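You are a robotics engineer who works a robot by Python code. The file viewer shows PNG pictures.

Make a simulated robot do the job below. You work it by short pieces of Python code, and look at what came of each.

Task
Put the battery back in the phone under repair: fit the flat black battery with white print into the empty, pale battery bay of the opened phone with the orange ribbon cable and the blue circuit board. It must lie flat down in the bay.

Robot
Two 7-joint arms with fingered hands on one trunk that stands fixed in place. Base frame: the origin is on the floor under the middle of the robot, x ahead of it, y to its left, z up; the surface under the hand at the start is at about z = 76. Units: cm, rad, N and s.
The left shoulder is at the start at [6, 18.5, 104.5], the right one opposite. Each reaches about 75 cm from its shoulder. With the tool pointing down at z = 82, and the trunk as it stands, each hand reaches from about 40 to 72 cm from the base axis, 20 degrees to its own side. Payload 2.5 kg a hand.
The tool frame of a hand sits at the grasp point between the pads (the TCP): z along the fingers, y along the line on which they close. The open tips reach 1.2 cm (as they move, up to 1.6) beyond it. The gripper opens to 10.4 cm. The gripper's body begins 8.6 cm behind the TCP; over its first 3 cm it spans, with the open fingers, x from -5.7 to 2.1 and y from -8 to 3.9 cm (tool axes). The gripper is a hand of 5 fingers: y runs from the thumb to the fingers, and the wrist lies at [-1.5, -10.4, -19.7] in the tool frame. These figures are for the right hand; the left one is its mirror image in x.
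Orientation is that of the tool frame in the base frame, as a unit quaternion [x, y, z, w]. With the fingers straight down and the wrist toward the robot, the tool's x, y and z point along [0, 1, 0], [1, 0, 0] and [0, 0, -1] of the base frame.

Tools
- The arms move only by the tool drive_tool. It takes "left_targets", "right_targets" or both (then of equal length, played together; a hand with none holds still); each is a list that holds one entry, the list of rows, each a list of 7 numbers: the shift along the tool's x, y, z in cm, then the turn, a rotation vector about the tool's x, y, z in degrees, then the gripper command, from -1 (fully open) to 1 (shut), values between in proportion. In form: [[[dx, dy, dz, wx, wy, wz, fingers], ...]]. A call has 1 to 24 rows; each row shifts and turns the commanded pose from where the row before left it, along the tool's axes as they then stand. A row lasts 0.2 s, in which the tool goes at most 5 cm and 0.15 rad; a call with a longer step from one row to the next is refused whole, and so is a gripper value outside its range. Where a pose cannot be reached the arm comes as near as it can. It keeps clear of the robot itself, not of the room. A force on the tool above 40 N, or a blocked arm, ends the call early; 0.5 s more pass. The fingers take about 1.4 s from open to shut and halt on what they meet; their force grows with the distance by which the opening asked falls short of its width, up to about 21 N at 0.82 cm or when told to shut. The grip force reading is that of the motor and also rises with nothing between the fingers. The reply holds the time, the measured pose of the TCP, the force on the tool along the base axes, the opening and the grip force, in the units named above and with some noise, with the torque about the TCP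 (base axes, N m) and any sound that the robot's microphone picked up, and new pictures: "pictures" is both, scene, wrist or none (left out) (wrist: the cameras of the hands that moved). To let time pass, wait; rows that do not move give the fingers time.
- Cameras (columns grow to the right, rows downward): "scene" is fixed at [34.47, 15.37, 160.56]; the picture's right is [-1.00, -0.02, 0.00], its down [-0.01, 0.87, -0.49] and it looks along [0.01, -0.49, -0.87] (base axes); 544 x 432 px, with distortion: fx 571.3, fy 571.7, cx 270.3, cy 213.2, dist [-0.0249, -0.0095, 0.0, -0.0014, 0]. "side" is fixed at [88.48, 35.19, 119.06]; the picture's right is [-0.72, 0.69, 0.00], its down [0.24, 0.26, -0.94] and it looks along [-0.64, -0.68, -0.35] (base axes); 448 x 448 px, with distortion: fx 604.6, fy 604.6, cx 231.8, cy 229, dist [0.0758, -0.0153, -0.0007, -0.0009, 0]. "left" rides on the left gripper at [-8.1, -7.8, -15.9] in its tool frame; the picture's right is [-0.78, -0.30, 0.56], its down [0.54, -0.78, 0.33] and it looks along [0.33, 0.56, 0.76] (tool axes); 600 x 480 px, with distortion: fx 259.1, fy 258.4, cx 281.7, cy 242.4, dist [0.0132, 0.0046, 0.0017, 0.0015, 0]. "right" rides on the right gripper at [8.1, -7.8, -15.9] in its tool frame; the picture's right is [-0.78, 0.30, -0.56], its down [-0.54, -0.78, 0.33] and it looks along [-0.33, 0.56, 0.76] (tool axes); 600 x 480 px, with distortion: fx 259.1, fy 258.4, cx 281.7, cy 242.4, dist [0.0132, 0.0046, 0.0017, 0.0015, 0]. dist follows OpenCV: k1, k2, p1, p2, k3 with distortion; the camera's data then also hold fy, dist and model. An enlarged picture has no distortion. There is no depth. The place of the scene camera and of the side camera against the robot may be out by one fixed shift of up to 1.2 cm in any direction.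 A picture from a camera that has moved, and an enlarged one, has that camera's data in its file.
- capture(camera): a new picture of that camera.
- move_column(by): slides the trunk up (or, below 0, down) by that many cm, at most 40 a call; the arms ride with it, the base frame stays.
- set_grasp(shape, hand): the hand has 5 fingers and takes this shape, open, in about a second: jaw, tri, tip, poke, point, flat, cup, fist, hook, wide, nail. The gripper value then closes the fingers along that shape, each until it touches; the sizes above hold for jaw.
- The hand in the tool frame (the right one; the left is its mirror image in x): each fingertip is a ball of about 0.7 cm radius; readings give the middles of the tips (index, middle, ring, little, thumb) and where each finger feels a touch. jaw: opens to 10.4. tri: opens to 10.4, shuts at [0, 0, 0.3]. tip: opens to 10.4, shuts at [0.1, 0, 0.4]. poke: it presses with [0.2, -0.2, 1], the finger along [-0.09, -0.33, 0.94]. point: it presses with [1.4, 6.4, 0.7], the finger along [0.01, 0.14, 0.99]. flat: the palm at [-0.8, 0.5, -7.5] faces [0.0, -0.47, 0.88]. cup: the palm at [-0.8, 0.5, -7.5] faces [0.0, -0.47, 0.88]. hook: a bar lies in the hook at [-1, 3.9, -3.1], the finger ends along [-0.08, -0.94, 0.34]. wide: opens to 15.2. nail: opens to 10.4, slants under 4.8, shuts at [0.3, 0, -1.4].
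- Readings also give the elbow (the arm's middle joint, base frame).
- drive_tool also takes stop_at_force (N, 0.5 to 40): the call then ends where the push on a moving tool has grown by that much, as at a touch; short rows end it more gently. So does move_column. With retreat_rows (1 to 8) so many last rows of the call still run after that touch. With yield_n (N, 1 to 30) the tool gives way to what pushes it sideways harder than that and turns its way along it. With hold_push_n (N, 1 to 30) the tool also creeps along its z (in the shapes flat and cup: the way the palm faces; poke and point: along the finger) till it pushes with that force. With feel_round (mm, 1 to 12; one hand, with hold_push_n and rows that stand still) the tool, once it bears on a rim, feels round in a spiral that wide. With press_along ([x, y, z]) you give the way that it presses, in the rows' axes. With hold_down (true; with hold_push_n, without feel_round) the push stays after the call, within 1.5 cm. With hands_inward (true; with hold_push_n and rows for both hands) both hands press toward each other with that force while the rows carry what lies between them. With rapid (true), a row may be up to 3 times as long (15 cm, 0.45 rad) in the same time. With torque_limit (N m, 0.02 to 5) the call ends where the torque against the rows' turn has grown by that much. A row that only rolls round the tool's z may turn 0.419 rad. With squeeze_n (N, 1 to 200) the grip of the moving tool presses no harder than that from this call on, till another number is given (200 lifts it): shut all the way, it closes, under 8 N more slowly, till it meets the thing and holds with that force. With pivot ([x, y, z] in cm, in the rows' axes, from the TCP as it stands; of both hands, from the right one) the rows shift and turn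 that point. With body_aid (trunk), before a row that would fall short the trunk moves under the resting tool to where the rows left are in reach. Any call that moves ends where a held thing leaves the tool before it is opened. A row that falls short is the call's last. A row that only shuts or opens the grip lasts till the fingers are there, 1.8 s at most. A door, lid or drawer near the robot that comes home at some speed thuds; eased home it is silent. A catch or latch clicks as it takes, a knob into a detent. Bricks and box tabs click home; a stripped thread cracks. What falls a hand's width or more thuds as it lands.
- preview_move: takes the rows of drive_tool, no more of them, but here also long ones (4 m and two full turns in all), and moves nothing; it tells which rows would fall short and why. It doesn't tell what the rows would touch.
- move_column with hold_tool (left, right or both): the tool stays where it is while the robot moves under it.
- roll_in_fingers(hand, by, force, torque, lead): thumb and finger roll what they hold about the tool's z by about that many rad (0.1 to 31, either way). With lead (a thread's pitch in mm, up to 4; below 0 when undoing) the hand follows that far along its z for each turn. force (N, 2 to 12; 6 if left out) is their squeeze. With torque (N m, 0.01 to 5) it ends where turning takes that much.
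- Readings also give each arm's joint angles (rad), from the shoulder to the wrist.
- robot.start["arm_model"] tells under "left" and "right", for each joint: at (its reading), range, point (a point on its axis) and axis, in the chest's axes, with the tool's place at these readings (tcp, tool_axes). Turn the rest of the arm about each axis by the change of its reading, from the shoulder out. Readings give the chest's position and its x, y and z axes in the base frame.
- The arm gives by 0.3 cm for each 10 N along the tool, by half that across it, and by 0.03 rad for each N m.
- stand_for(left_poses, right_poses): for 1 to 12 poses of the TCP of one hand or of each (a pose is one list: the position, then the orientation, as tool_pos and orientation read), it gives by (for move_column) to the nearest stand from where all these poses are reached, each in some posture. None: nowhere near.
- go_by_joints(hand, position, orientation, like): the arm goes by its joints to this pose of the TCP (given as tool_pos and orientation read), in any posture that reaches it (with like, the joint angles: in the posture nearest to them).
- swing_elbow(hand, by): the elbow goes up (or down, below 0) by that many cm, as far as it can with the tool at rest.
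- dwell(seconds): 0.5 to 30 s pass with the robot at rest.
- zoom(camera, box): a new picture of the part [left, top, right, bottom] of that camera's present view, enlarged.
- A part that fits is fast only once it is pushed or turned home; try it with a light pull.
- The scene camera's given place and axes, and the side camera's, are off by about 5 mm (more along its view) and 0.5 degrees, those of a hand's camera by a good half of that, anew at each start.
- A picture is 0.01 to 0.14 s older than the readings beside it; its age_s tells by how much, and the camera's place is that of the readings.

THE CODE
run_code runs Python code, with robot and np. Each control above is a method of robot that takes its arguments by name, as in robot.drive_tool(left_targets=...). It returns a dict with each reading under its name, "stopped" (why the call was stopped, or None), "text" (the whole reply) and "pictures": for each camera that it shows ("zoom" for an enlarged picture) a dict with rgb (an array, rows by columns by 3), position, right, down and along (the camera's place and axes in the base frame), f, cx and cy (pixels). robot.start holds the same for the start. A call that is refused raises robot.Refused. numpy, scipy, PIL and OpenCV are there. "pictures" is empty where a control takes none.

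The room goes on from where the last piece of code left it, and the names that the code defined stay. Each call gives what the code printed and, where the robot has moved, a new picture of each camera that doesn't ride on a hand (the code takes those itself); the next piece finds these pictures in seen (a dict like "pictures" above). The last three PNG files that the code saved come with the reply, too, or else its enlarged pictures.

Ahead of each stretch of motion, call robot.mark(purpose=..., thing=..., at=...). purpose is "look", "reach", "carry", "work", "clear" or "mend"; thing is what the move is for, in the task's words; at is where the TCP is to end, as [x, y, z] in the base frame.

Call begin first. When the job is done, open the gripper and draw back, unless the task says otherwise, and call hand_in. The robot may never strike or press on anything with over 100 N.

Request:
begin()

```text
The code runs in /workdir/runs/start0.
t: 0.0
left_tool_pos: [52.43, 6.54, 100.92]
left_orientation: [0.707, 0.707, 0.0, 0.0]
left_force: [1.1, 1.1, 0.9]
left_moment: [0.0, -0.02, 0.04]
left_width: 10.35
left_finger_force: 0.0
left_shape: jaw
left_fingertips: [[-0.62, 5.81, 0.28], [1.21, 5.83, 0.42], [2.78, 5.99, -0.04], [4.34, 5.74, -1.91], [-0.04, -5.88, 0.23]]
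left_joint angles: [1.492, 0.291, -0.803, 1.536, 0.803, -1.939, 0.817]
left_elbow: [32.57, 24.73, 103.91]
right_tool_pos: [36.05, -36.53, 101.17]
right_orientation: [0.707, 0.707, 0.0, -0.001]
right_force: [0.1, 0.3, 0.0]
right_moment: [-0.02, -0.05, 0.0]
right_width: 10.36
right_finger_force: 0.0
right_shape: jaw
right_fingertips: [[0.61, 5.77, 0.28], [-1.1, 5.93, 0.42], [-2.73, 5.86, 0.08], [-4.22, 5.67, -1.83], [-0.04, -5.95, 0.23]]
right_joint angles: [0.084, 1.499, 0.67, 1.997, 1.559, -1.691, 0.384]
right_elbow: [7.42, -45.76, 104.14]
trunk travel left (down, up): [-60.0, 25.0]
chest position: [0.31, -0.18, 104.45]
chest axes: [[1.0, 0.0, -0.0034], [0.0, 1.0, 0.0016], [0.0034, -0.0016, 1.0]]
at 0 s; pictures: scene, side
```

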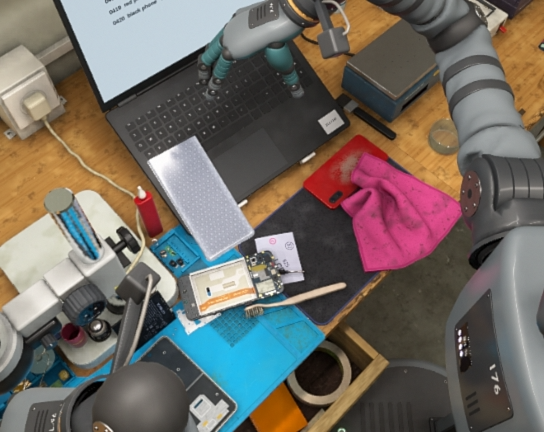

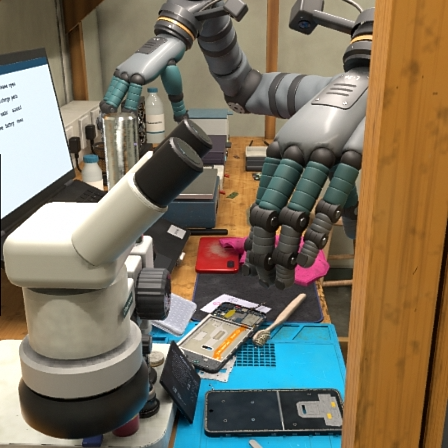

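```python
import pickle, os
from PIL import Image
print(robot.start.keys())
print(robot.start['arm_model'])
for k,v in robot.start['pictures'].items():
    print(k,{a:(b if a!='rgb' else b.shape) for a,b in v.items()})
z1=robot.zoom(camera='scene',box=[110,210,320,380])
z2=robot.zoom(camera='side',box=[140,280,340,448])
Image.fromarray(z1['pictures']['zoom']['rgb']).save('z1.png')
Image.fromarray(z2['pictures']['zoom']['rgb']).save('z2.png')
print({a:(b if a!='rgb' else b.shape) for a,b in z1['pictures']['zoom'].items()})
```

```text
dict_keys(['stopped', 'text', 't', 'left_tool_pos', 'left_orientation', 'left_force', 'left_moment', 'left_width', 'left_finger_force', 'left_shape', 'left_fingertips', 'left_joint angles', 'left_elbow', 'right_tool_pos', 'right_orientation', 'right_force', 'right_moment', 'right_width', 'right_finger_force', 'right_shape', 'right_fingertips', 'right_joint angles', 'right_elbow', 'trunk travel left (down, up)', 'chest position', 'chest axes', 'pictures', 'arm_model'])
{'left': {'at': [1.49313, 0.2913, -0.80303, 1.53659, 0.80338, -1.93941, 0.81612], 'range': [[-1.15192, 2.96706], [-0.40143, 2.56563], [-2.56563, 2.56563], [0.03491, 2.51327], [-2.86234, 2.86234], [-2.00713, 2.00713], [-3.00197, 3.00197]], 'point': [[5.65, 12.65, -0.01], [5.65, 18.67, -0.01], [13.39, 20.99, -0.59], [31.95, 25.04, -0.59], [36.21, 20.13, 4.73], [41.24, 8.38, 16.45], [44.57, 8.37, 12.07]], 'axis': [[0.0, -1.0, 0.0016], [0.0742, 0.0016, 0.9972], [-0.9553, -0.287, 0.0716], [0.1454, -0.6664, -0.7312], [-0.29, 0.6779, -0.6755], [-0.5798, -0.686, -0.4395], [-0.6057, 0.0021, 0.7957]], 'slides': [False, False, False, False, False, False, False], 'tcp': [51.78, 6.83, -3.22], 'tool_axes': [[0.0003, 1.0, -0.0024], [1.0, -0.0003, 0.0049], [0.0049, -0.0024, -1.0]]}, 'right':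 {'at': [0.0843, 1.49976, 0.67003, 1.99701, 1.55893, -1.69122, 0.38362], 'range': [[-1.15192, 2.96706], [-0.40143, 2.56563], [-2.56563, 2.56563], [0.03491, 2.51327], [-2.86234, 2.86234], [-2.00713, 2.00713], [-3.00197, 3.00197]], 'point': [[5.65, -12.31, 0.04], [5.65, -18.33, 0.05], [5.7, -26.41, -0.51], [7.27, -45.35, -0.45], [13.26, -44.16, 5.32], [24.68, -37.69, 16.64], [28.02, -37.69, 12.27]], 'axis': [[0.0, -1.0, 0.0016], [-0.9962, -0.0001, -0.0876], [0.0062, -0.9976, -0.0691], [-0.6871, -0.0545, 0.7245], [0.659, 0.3732, 0.653], [0.2979, -0.9267, 0.2291], [0.6064, -0.0016, -0.7951]], 'slides': [False, False, False, False, False, False, False], 'tcp': [35.24, -36.23, -3.02], 'tool_axes': [[-0.0003, 1.0, -0.0023], [1.0, 0.0003, 0.0058], [0.0058, -0.0023, -1.0]]}}
scene {'position': array([ 34.47,  15.37, 160.56]), 'right': array([-0.9999, -0.0159,  0.    ]), 'down': array([-0.0138,  0.8733, -0.4869]), 'along': array([ 0.0077, -0.4868, -0.8735]), 'f': 571.3, 'cx': 270.3, 'cy': 213.2, 'fy': 571.7, 'dist': array([-0.0249, -0.0095,  0.    , -0.0014,  0.    ]), 'model': 'radial', 'age_s': 0.029, 'rgb': (432, 544, 3)}
right {'position': array([ 28.04, -28.36, 117.07]), 'right': array([ 0.2954, -0.7764,  0.5567]), 'down': array([-0.7774, -0.5341, -0.3323]), 'along': array([ 0.5554, -0.3346, -0.7614]), 'f': 259.1, 'cx': 281.7, 'cy': 242.4, 'fy': 258.4, 'dist': array([0.0132, 0.0046, 0.0017, 0.0015, 0.    ]), 'model': 'radial', 'age_s': 0.038, 'rgb': (480, 600, 3)}
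left {'position': array([ 44.58,  -1.61, 116.96]), 'right': array([-0.2967, -0.7759, -0.5567]), 'down': array([-0.7773,  0.5349, -0.3312]), 'along': array([ 0.5548,  0.3345, -0.7618]), 'f': 259.1, 'cx': 281.7, 'cy': 242.4, 'fy': 258.4, 'dist': array([0.0132, 0.0046, 0.0017, 0.0015, 0.    ]), 'model': 'radial', 'age_s': 0.022, 'rgb': (480, 600, 3)}
side {'position': array([ 88.48,  35.19, 119.06]), 'right': array([-0.7247,  0.6891,  0.    ]), 'down': array([ 0.2428,  0.2554, -0.9358]), 'along': array([-0.6449, -0.6782, -0.3524]), 'f': 604.6, 'cx': 231.8, 'cy': 229.0, 'fy': 604.6, 'dist': array([ 0.0758, -0.0153, -0.0007, -0.0009,  0.    ]), 'model': 'radial', 'age_s': 0.054, 'rgb': (448, 448, 3)}
{'position': array([ 34.47,  15.37, 160.56]), 'right': array([-0.9999, -0.0159,  0.    ]), 'down': array([-0.0138,  0.8733, -0.4869]), 'along': array([ 0.0077, -0.4868, -0.8735]), 'f': 1458.3, 'cx': 413.3, 'cy': 8.1, 'age_s': 0.029, 'rgb': (435, 544, 3)}
at 0 s; pictures: z1.png, z2.png
```

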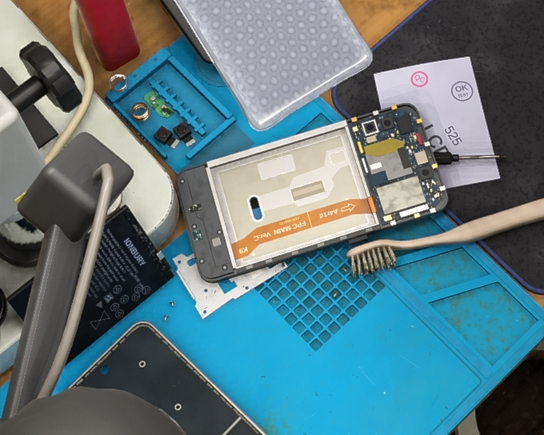

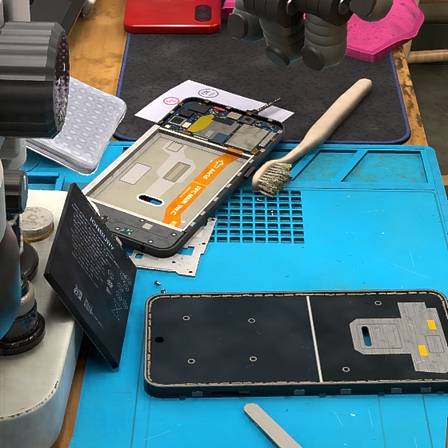

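```python
P={}
def Z(cam,box,name,scale=2):
    r=robot.zoom(camera=cam,box=box)
    p=r['pictures']['zoom']; P[name]=p
    im=Image.fromarray(p['rgb'])
    im=im.resize((im.width*scale,im.height*scale),Image.BICUBIC)
    im.save(name+'.png')
    print(name,{a:(b if a!='rgb' else b.shape) for a,b in p.items()})
    return p
def C(cam,name,scale=2):
    r=robot.capture(camera=cam)
    p=r['pictures'][cam]; P[name]=p
    im=Image.fromarray(p['rgb'])
    im=im.resize((im.width*scale,im.height*scale),Image.BICUBIC)
    im.save(name+'.png')
    print(name,{a:(b if a!='rgb' else b.shape) for a,b in p.items()})
    return p
C('left','l0')
Z('scene',[100,275,200,355],'s_bat')
Z('side',[145,335,235,425],'d_bat')
```

```text
l0 {'position': array([ 44.58,  -1.61, 116.96]), 'right': array([-0.2967, -0.7759, -0.5567]), 'down': array([-0.7773,  0.5349, -0.3312]), 'along': array([ 0.5548,  0.3345, -0.7618]), 'f': 259.1, 'cx': 281.7, 'cy': 242.4, 'fy': 258.4, 'dist': array([0.0132, 0.0046, 0.0017, 0.0015, 0.    ]), 'model': 'radial', 'age_s': 0.022, 'rgb': (480, 600, 3)}
s_bat {'position': array([ 34.47,  15.37, 160.56]), 'right': array([-0.9999, -0.0159,  0.    ]), 'down': array([-0.0138,  0.8733, -0.4869]), 'along': array([ 0.0077, -0.4868, -0.8735]), 'f': 3091.8, 'cx': 924.2, 'cy': -334.3, 'age_s': 0.029, 'rgb': (435, 544, 3)}
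d_bat {'position': array([ 88.48,  35.19, 119.06]), 'right': array([-0.7247,  0.6891,  0.    ]), 'down': array([ 0.2428,  0.2554, -0.9358]), 'along': array([-0.6449, -0.6782, -0.3524]), 'f': 3018.1, 'cx': 431.6, 'cy': -525.4, 'age_s': 0.054, 'rgb': (448, 448, 3)}
at 0 s; pictures: l0.png, s_bat.png, d_bat.png
```

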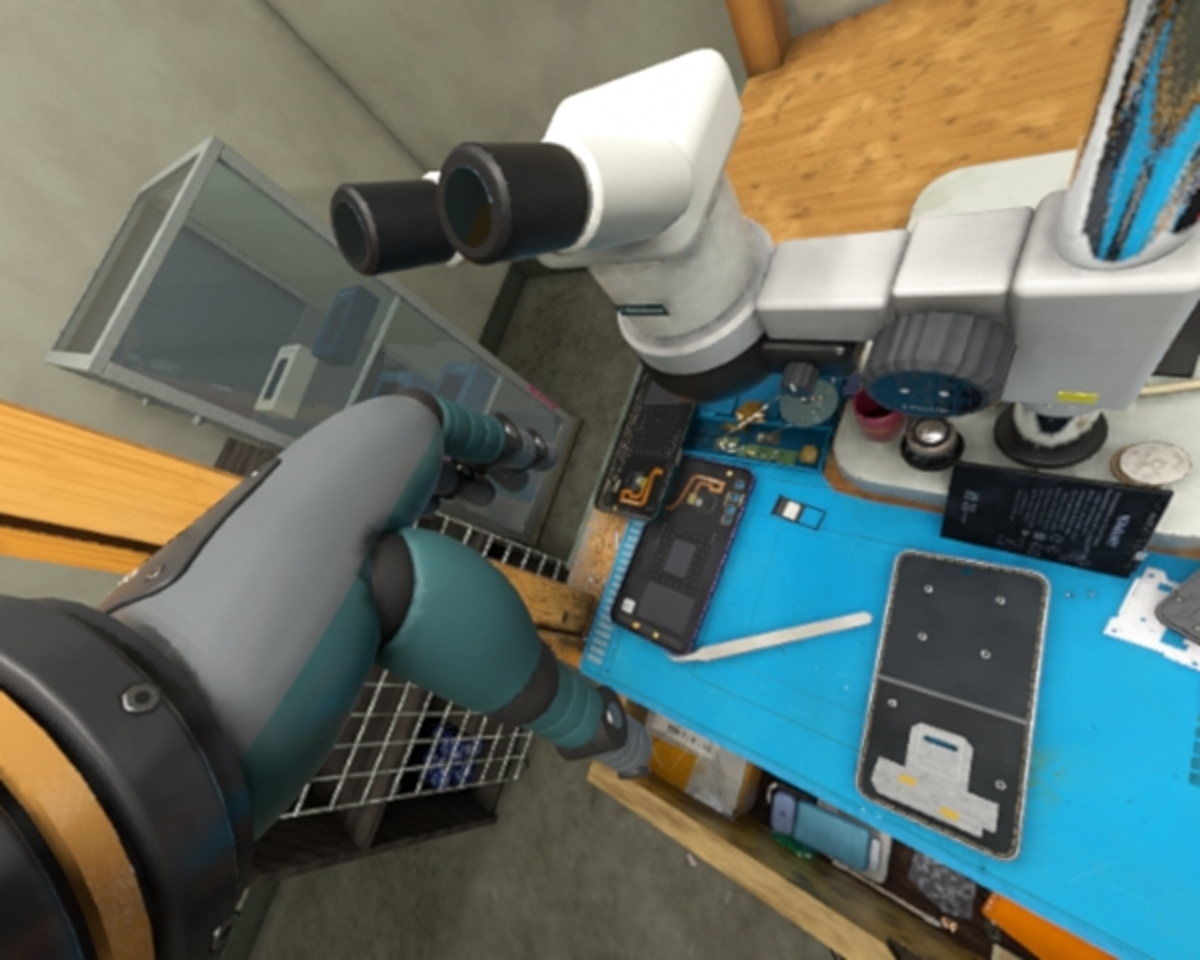

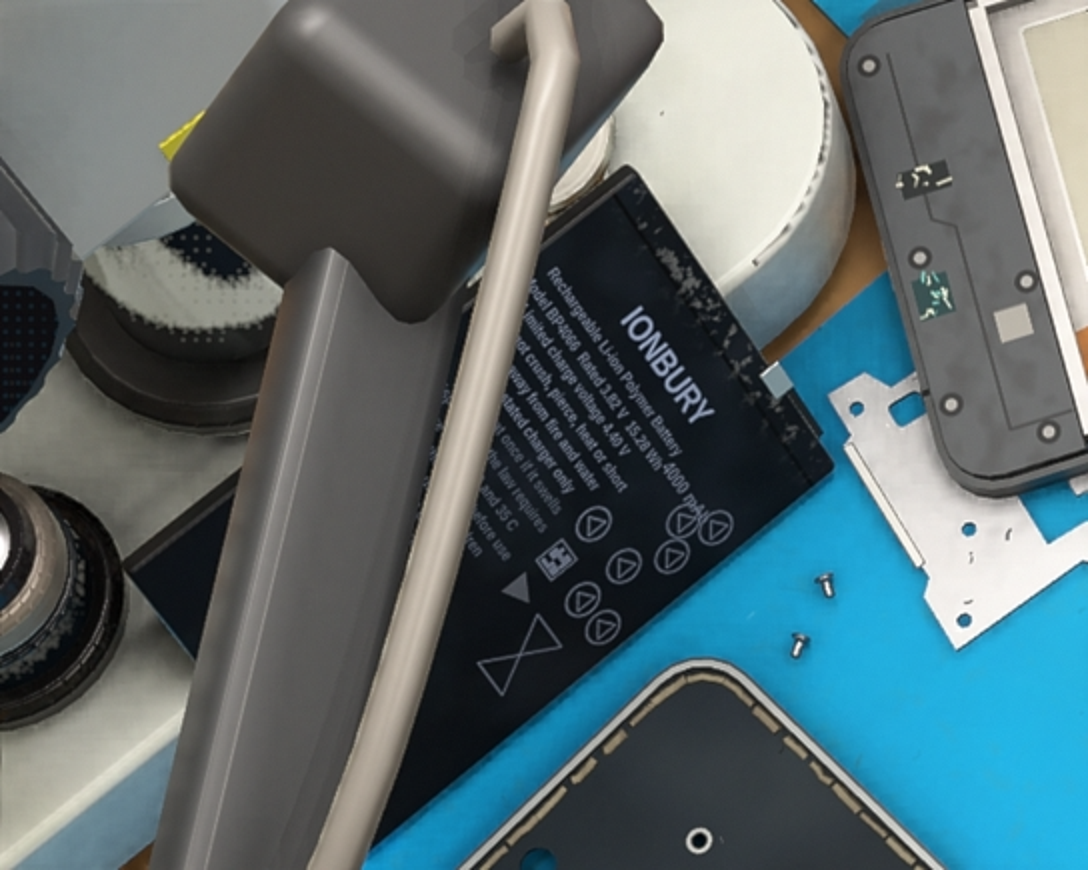

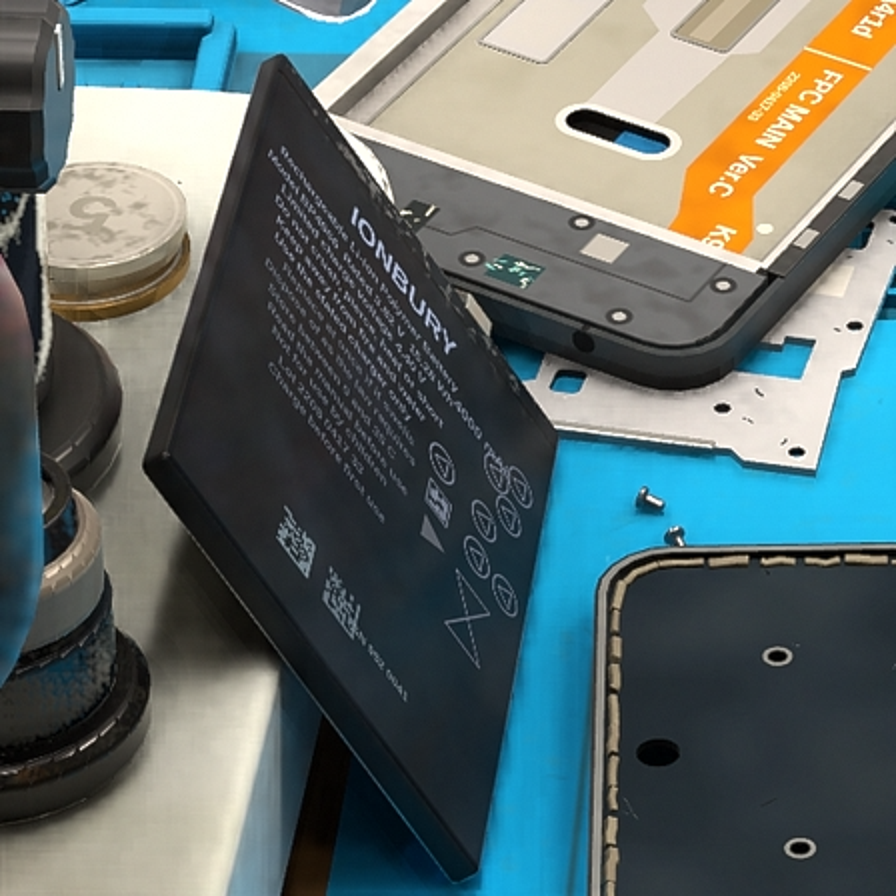

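```python
Z('scene',[170,240,300,330],'s_ph')
Z('side',[170,290,280,400],'d_ph')
Z('left',[450,200,600,320],'l_bat')
```

```text
s_ph {'position': array([ 34.47,  15.37, 160.56]), 'right': array([-0.9999, -0.0159,  0.    ]), 'down': array([-0.0138,  0.8733, -0.4869]), 'along': array([ 0.0077, -0.4868, -0.8735]), 'f': 2387.0, 'cx': 419.3, 'cy': -82.6, 'age_s': 0.029, 'rgb': (435, 544, 3)}
d_ph {'position': array([ 88.48,  35.19, 119.06]), 'right': array([-0.7247,  0.6891,  0.    ]), 'down': array([ 0.2428,  0.2554, -0.9358]), 'along': array([-0.6449, -0.6782, -0.3524]), 'f': 2465.7, 'cx': 251.6, 'cy': -247.1, 'age_s': 0.054, 'rgb': (448, 448, 3)}
l_bat {'position': array([ 44.58,  -1.61, 116.96]), 'right': array([-0.2967, -0.7759, -0.5567]), 'down': array([-0.7773,  0.5349, -0.3312]), 'along': array([ 0.5548,  0.3345, -0.7618]), 'f': 1041.1, 'cx': -644.1, 'cy': 170.2, 'age_s': 0.022, 'rgb': (479, 600, 3)}
at 0 s; pictures: s_ph.png, d_ph.png, l_bat.png
```

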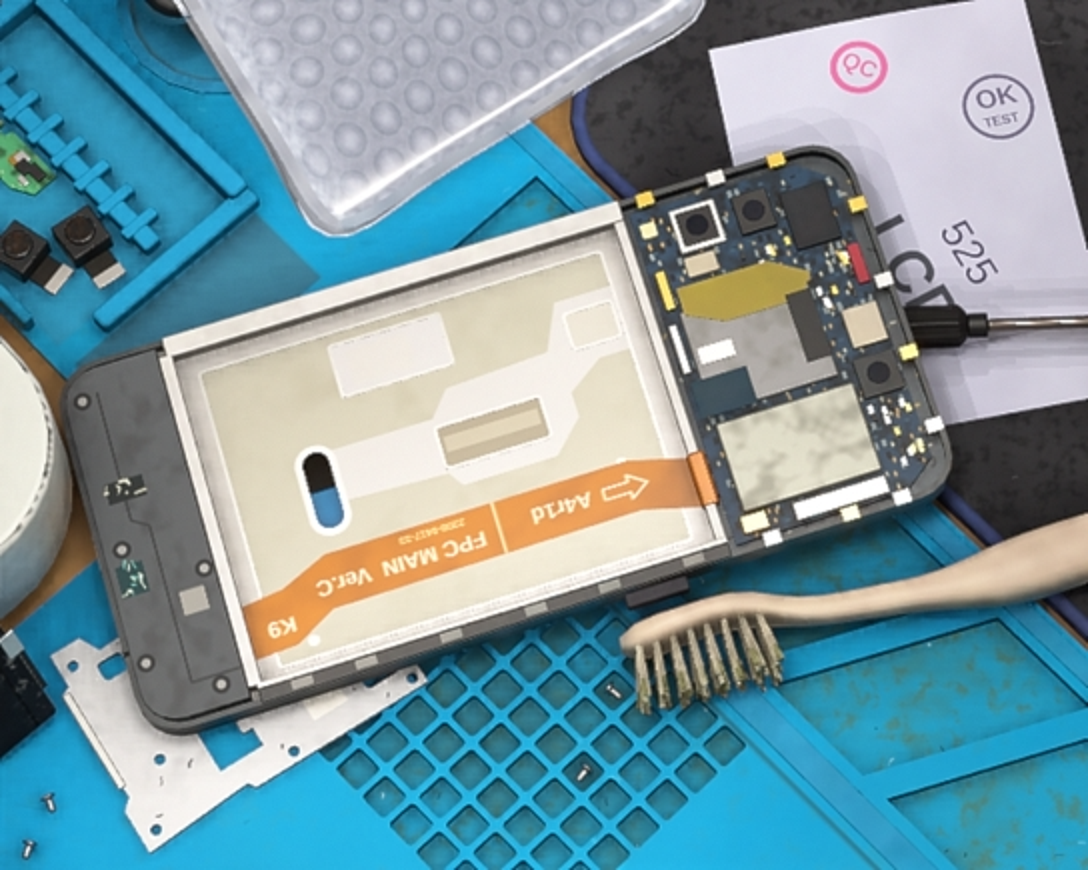

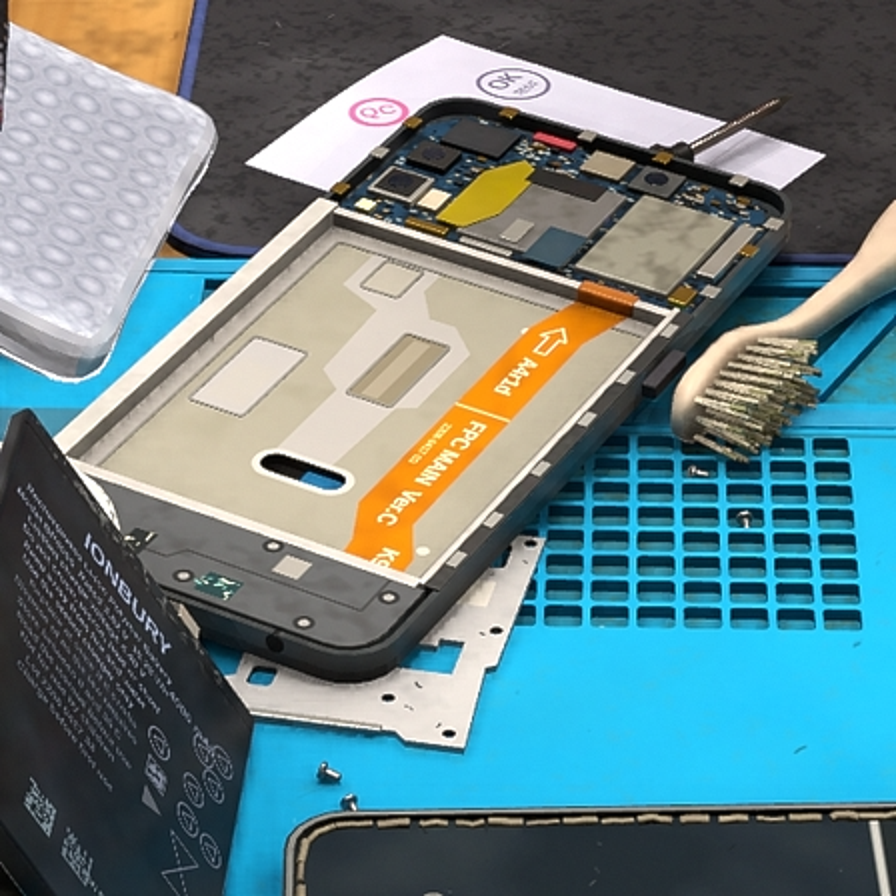

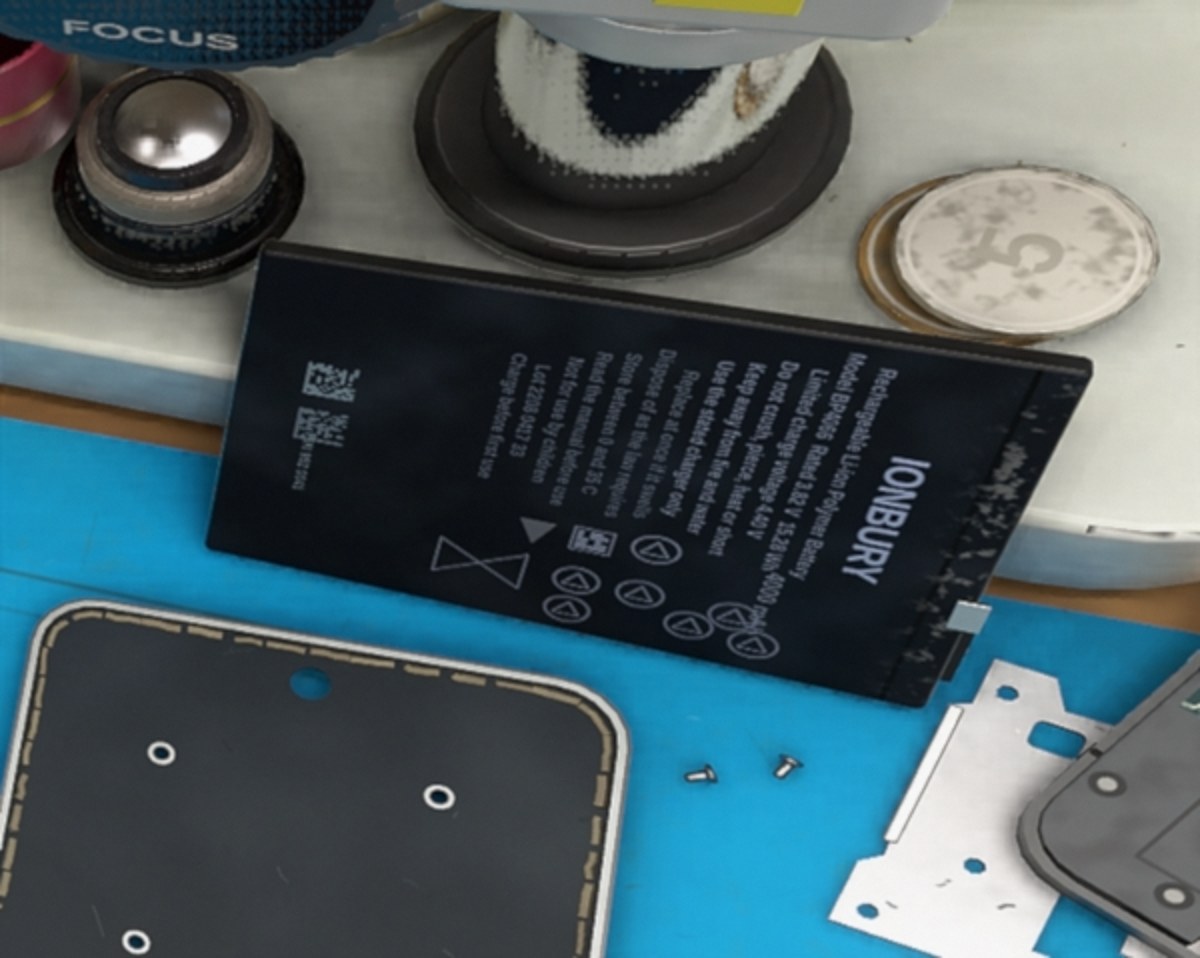

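```python
import cv2
from scipy.spatial.transform import Rotation as Rot
from scipy.optimize import least_squares
np.set_printoptions(precision=2,suppress=True,linewidth=150)
def norm_xy(p,u,v):
    if 'dist' in p and p.get('dist') is not None:
        K=np.array([[p['f'],0,p['cx']],[0,p.get('fy',p['f']),p['cy']],[0,0,1]])
        return cv2.undistortPoints(np.array([[[u,v]]],float),K,np.array(p['dist'],float))[0,0]
    return np.array([(u-p['cx'])/p['f'],(v-p['cy'])/p['f']])
def Rm(p): return np.array([p['right'],p['down'],p['along']]).T
def ray(name,U,V,s=2):
    p=P[name]; x,y=norm_xy(p,(U+.5)/s-.5,(V+.5)/s-.5)
    d=Rm(p)@np.array([x,y,1]); return np.array(p['position']),d/np.linalg.norm(d)
def tri(obs):
    A=np.zeros((3,3));b=np.zeros(3);rs=[ray(*o) for o in obs]
    for o,d in rs:
        M=np.eye(3)-np.outer(d,d);A+=M;b+=M@o
    X=np.linalg.solve(A,b)
    return X,np.array([np.linalg.norm(np.cross(X-o,d)) for o,d in rs])
pts={
'scr1':[('s_bat',826,585),('d_bat',650,498),('l_bat',787,767)],
'scr2':[('s_bat',799,645),('d_bat',676,537),('l_bat',702,774)],
'h2':[('s_bat',969,529),('d_bat',722,408),('l_bat',973,866)],
'h3':[('s_bat',964,620),('d_bat',796,452),('l_bat',868,910)],
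'c1':[('s_bat',699,840),('d_bat',777,656),('l_bat',438,797)],
'p4':[('s_bat',951,404),('d_bat',619,316),('l_bat',1107,783)],
'p5':[('s_bat',1048,431),('d_bat',722,285),('l_bat',1173,895)],
'batA':[('s_bat',636,176),('d_bat',287,60),('l_bat',1091,378)],
'batB':[('s_bat',833,468),('d_bat',558,432),('l_bat',923,707)],
'batC':[('d_bat',477,873),('l_bat',207,545)],
'batD':[('s_bat',128,577),('d_bat',165,460),('l_bat',262,254)],
'bay1':[('s_ph',171,356),('d_ph',72,460)],
'bay2':[('s_ph',615,222),('d_ph',333,215)],
'bay3':[('s_ph',722,541),('d_ph',674,314)],
'bay4':[('s_ph',258,684),('d_ph',418,579)],
'dot':[('s_ph',314,639),('d_ph',423,551)],
'arrow':[('s_ph',648,483),('d_ph',559,327)],
'QC':[('s_ph',859,67),('d_ph',378,112)],
'OK':[('s_ph',997,106),('d_ph',513,84)],
}
for k,o in pts.items():
    print(k,*tri(o))
```

```text
scr1 [ 48.3  -11.1   76.38] [0.9  0.29 0.8 ]
scr2 [ 48.62 -10.26  76.39] [0.88 0.27 0.79]
h2 [ 46.39 -11.91  76.39] [0.89 0.31 0.8 ]
h3 [ 46.36 -10.62  76.37] [0.88 0.31 0.79]
c1 [49.65 -7.4  76.74] [0.88 0.27 0.78]
p4 [ 46.68 -13.49  77.09] [0.9  0.32 0.8 ]
p5 [ 45.3  -13.1   77.12] [0.88 0.32 0.8 ]
batA [ 50.47 -15.12  81.56] [0.95 0.33 0.81]
batB [ 48.33 -12.77  76.51] [0.92 0.31 0.81]
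batC [53.76 -7.49 75.72] [0.01 0.01]
batD [56.55 -9.53 81.49] [0.93 0.26 0.78]
bay1 [ 47.17 -18.9   77.75] [0.58 0.58]
bay2 [ 39.02 -21.78  77.85] [0.52 0.52]
bay3 [ 36.88 -15.56  77.61] [0.46 0.46]
bay4 [ 45.21 -12.77  77.48] [0.43 0.43]
dot [ 44.28 -13.73  77.14] [0.46 0.46]
arrow [ 38.3  -16.79  77.4 ] [0.42 0.42]
QC [ 34.45 -25.68  76.71] [0.52 0.52]
OK [ 31.75 -24.92  76.62] [0.53 0.53]
at 0 s; pictures: none, as the robot has not moved
```

```python
C('right','r0')
Z('right',[0,120,180,264],'r_ph')
C('scene','s0')
```

```text
r0 {'position': array([ 28.04, -28.36, 117.07]), 'right': array([ 0.3 , -0.78,  0.56]), 'down': array([-0.78, -0.53, -0.33]), 'along': array([ 0.56, -0.33, -0.76]), 'f': 259.1, 'cx': 281.7, 'cy': 242.4, 'fy': 258.4, 'dist': array([0.01, 0.  , 0.  , 0.  , 0.  ]), 'model': 'radial', 'age_s': 0.038, 'rgb': (480, 600, 3)}
r_ph {'position': array([ 28.04, -28.36, 117.07]), 'right': array([ 0.3 , -0.78,  0.56]), 'down': array([-0.78, -0.53, -0.33]), 'along': array([ 0.56, -0.33, -0.76]), 'f': 860.8, 'cx': 929.1, 'cy': 407.0, 'age_s': 0.038, 'rgb': (479, 600, 3)}
s0 {'position': array([ 34.47,  15.37, 160.56]), 'right': array([-1.  , -0.02,  0.  ]), 'down': array([-0.01,  0.87, -0.49]), 'along': array([ 0.01, -0.49, -0.87]), 'f': 571.3, 'cx': 270.3, 'cy': 213.2, 'fy': 571.7, 'dist': array([-0.02, -0.01,  0.  , -0.  ,  0.  ]), 'model': 'radial', 'age_s': 0.029, 'rgb': (432, 544, 3)}
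at 0 s; pictures: r0.png, r_ph.png, s0.png
```

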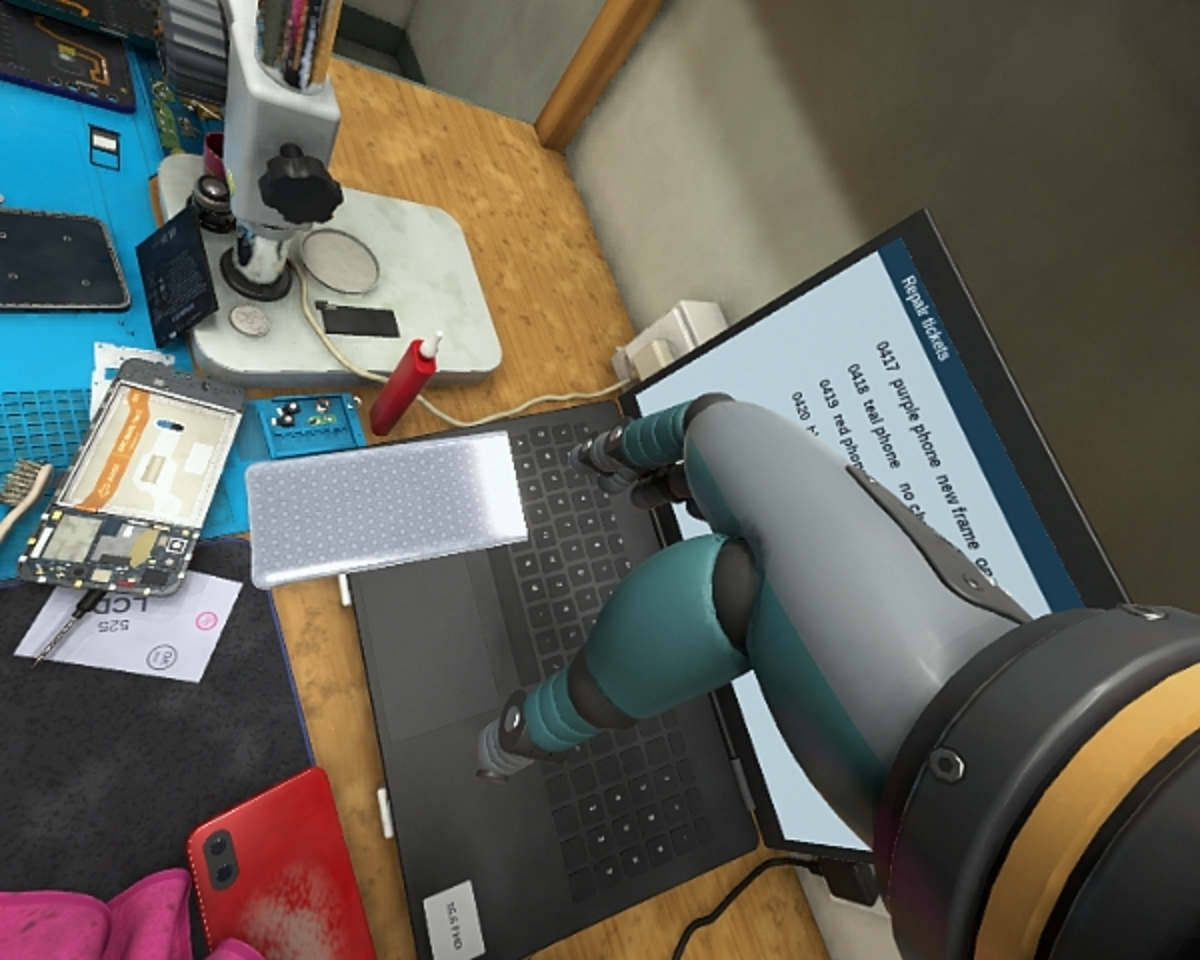

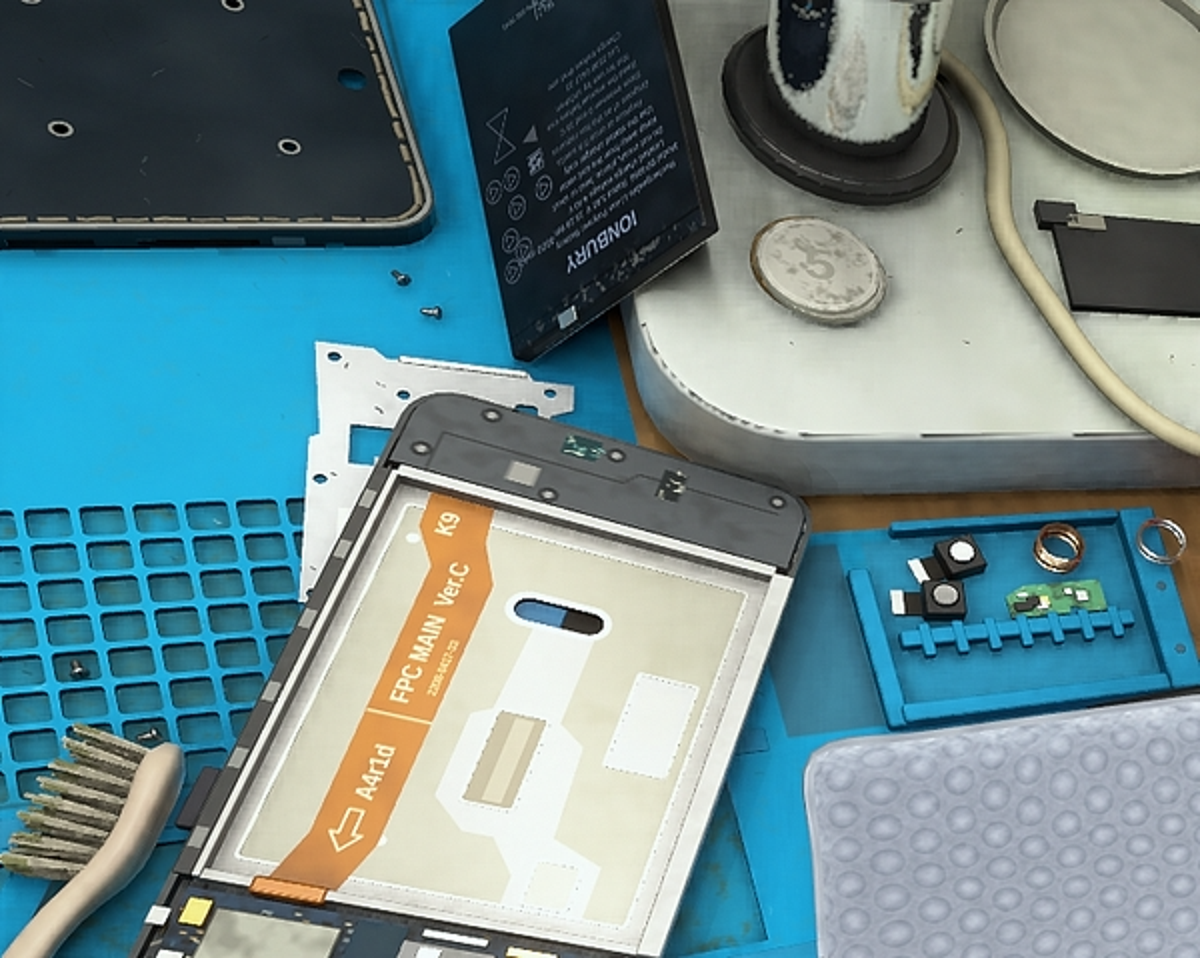

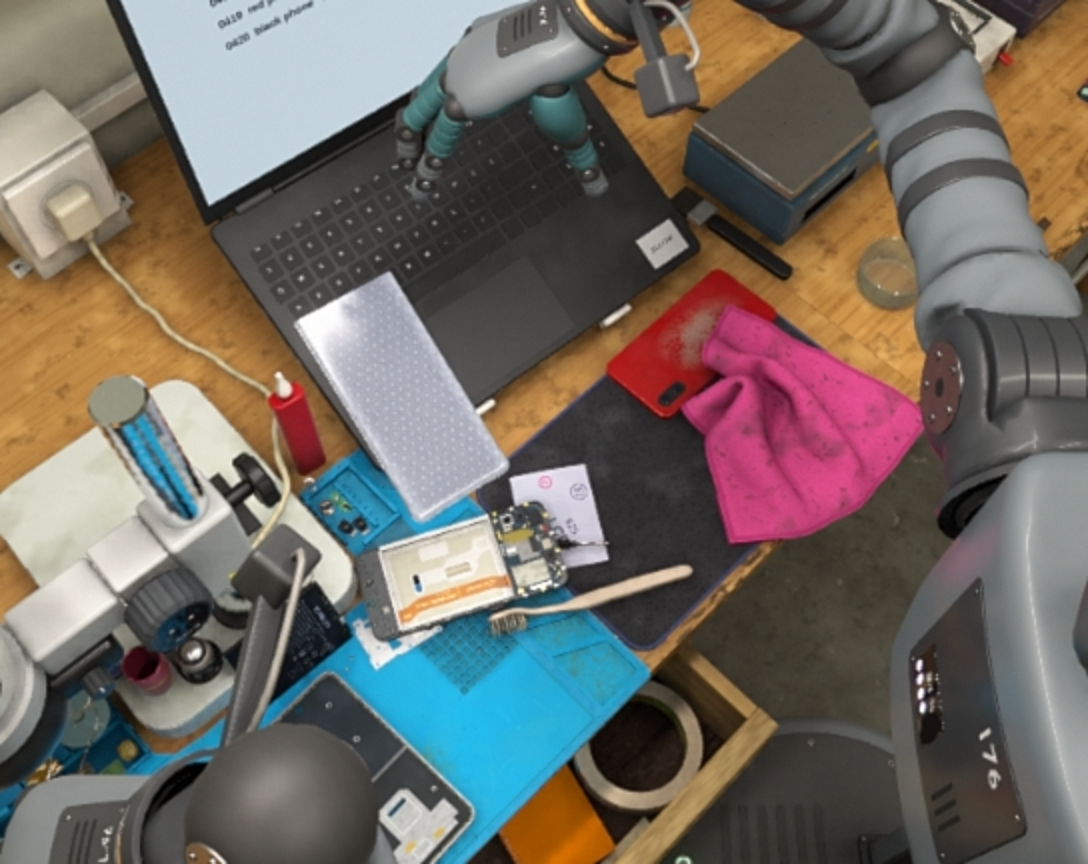

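```python
np.set_printoptions(precision=3,suppress=True,linewidth=150)
Z('right',[0,220,150,340],'r_top')
Z('right',[60,70,240,214],'r_mic')
Z('left',[340,200,600,440],'l_all')
```

```text
r_top {'position': array([ 28.04, -28.36, 117.07]), 'right': array([ 0.295, -0.776,  0.557]), 'down': array([-0.777, -0.534, -0.332]), 'along': array([ 0.555, -0.335, -0.761]), 'f': 1036.0, 'cx': 1116.3, 'cy': 90.1, 'age_s': 0.038, 'rgb': (479, 600, 3)}
r_mic {'position': array([ 28.04, -28.36, 117.07]), 'right': array([ 0.295, -0.776,  0.557]), 'down': array([-0.777, -0.534, -0.332]), 'along': array([ 0.555, -0.335, -0.761]), 'f': 862.3, 'cx': 735.3, 'cy': 573.4, 'age_s': 0.038, 'rgb': (479, 600, 3)}
l_all {'position': array([ 44.58,  -1.61, 116.96]), 'right': array([-0.297, -0.776, -0.557]), 'down': array([-0.777,  0.535, -0.331]), 'along': array([ 0.555,  0.335, -0.762]), 'f': 521.6, 'cx': -23.4, 'cy': 85.4, 'age_s': 0.022, 'rgb': (479, 600, 3)}
at 0 s; pictures: r_top.png, r_mic.png, l_all.png
```

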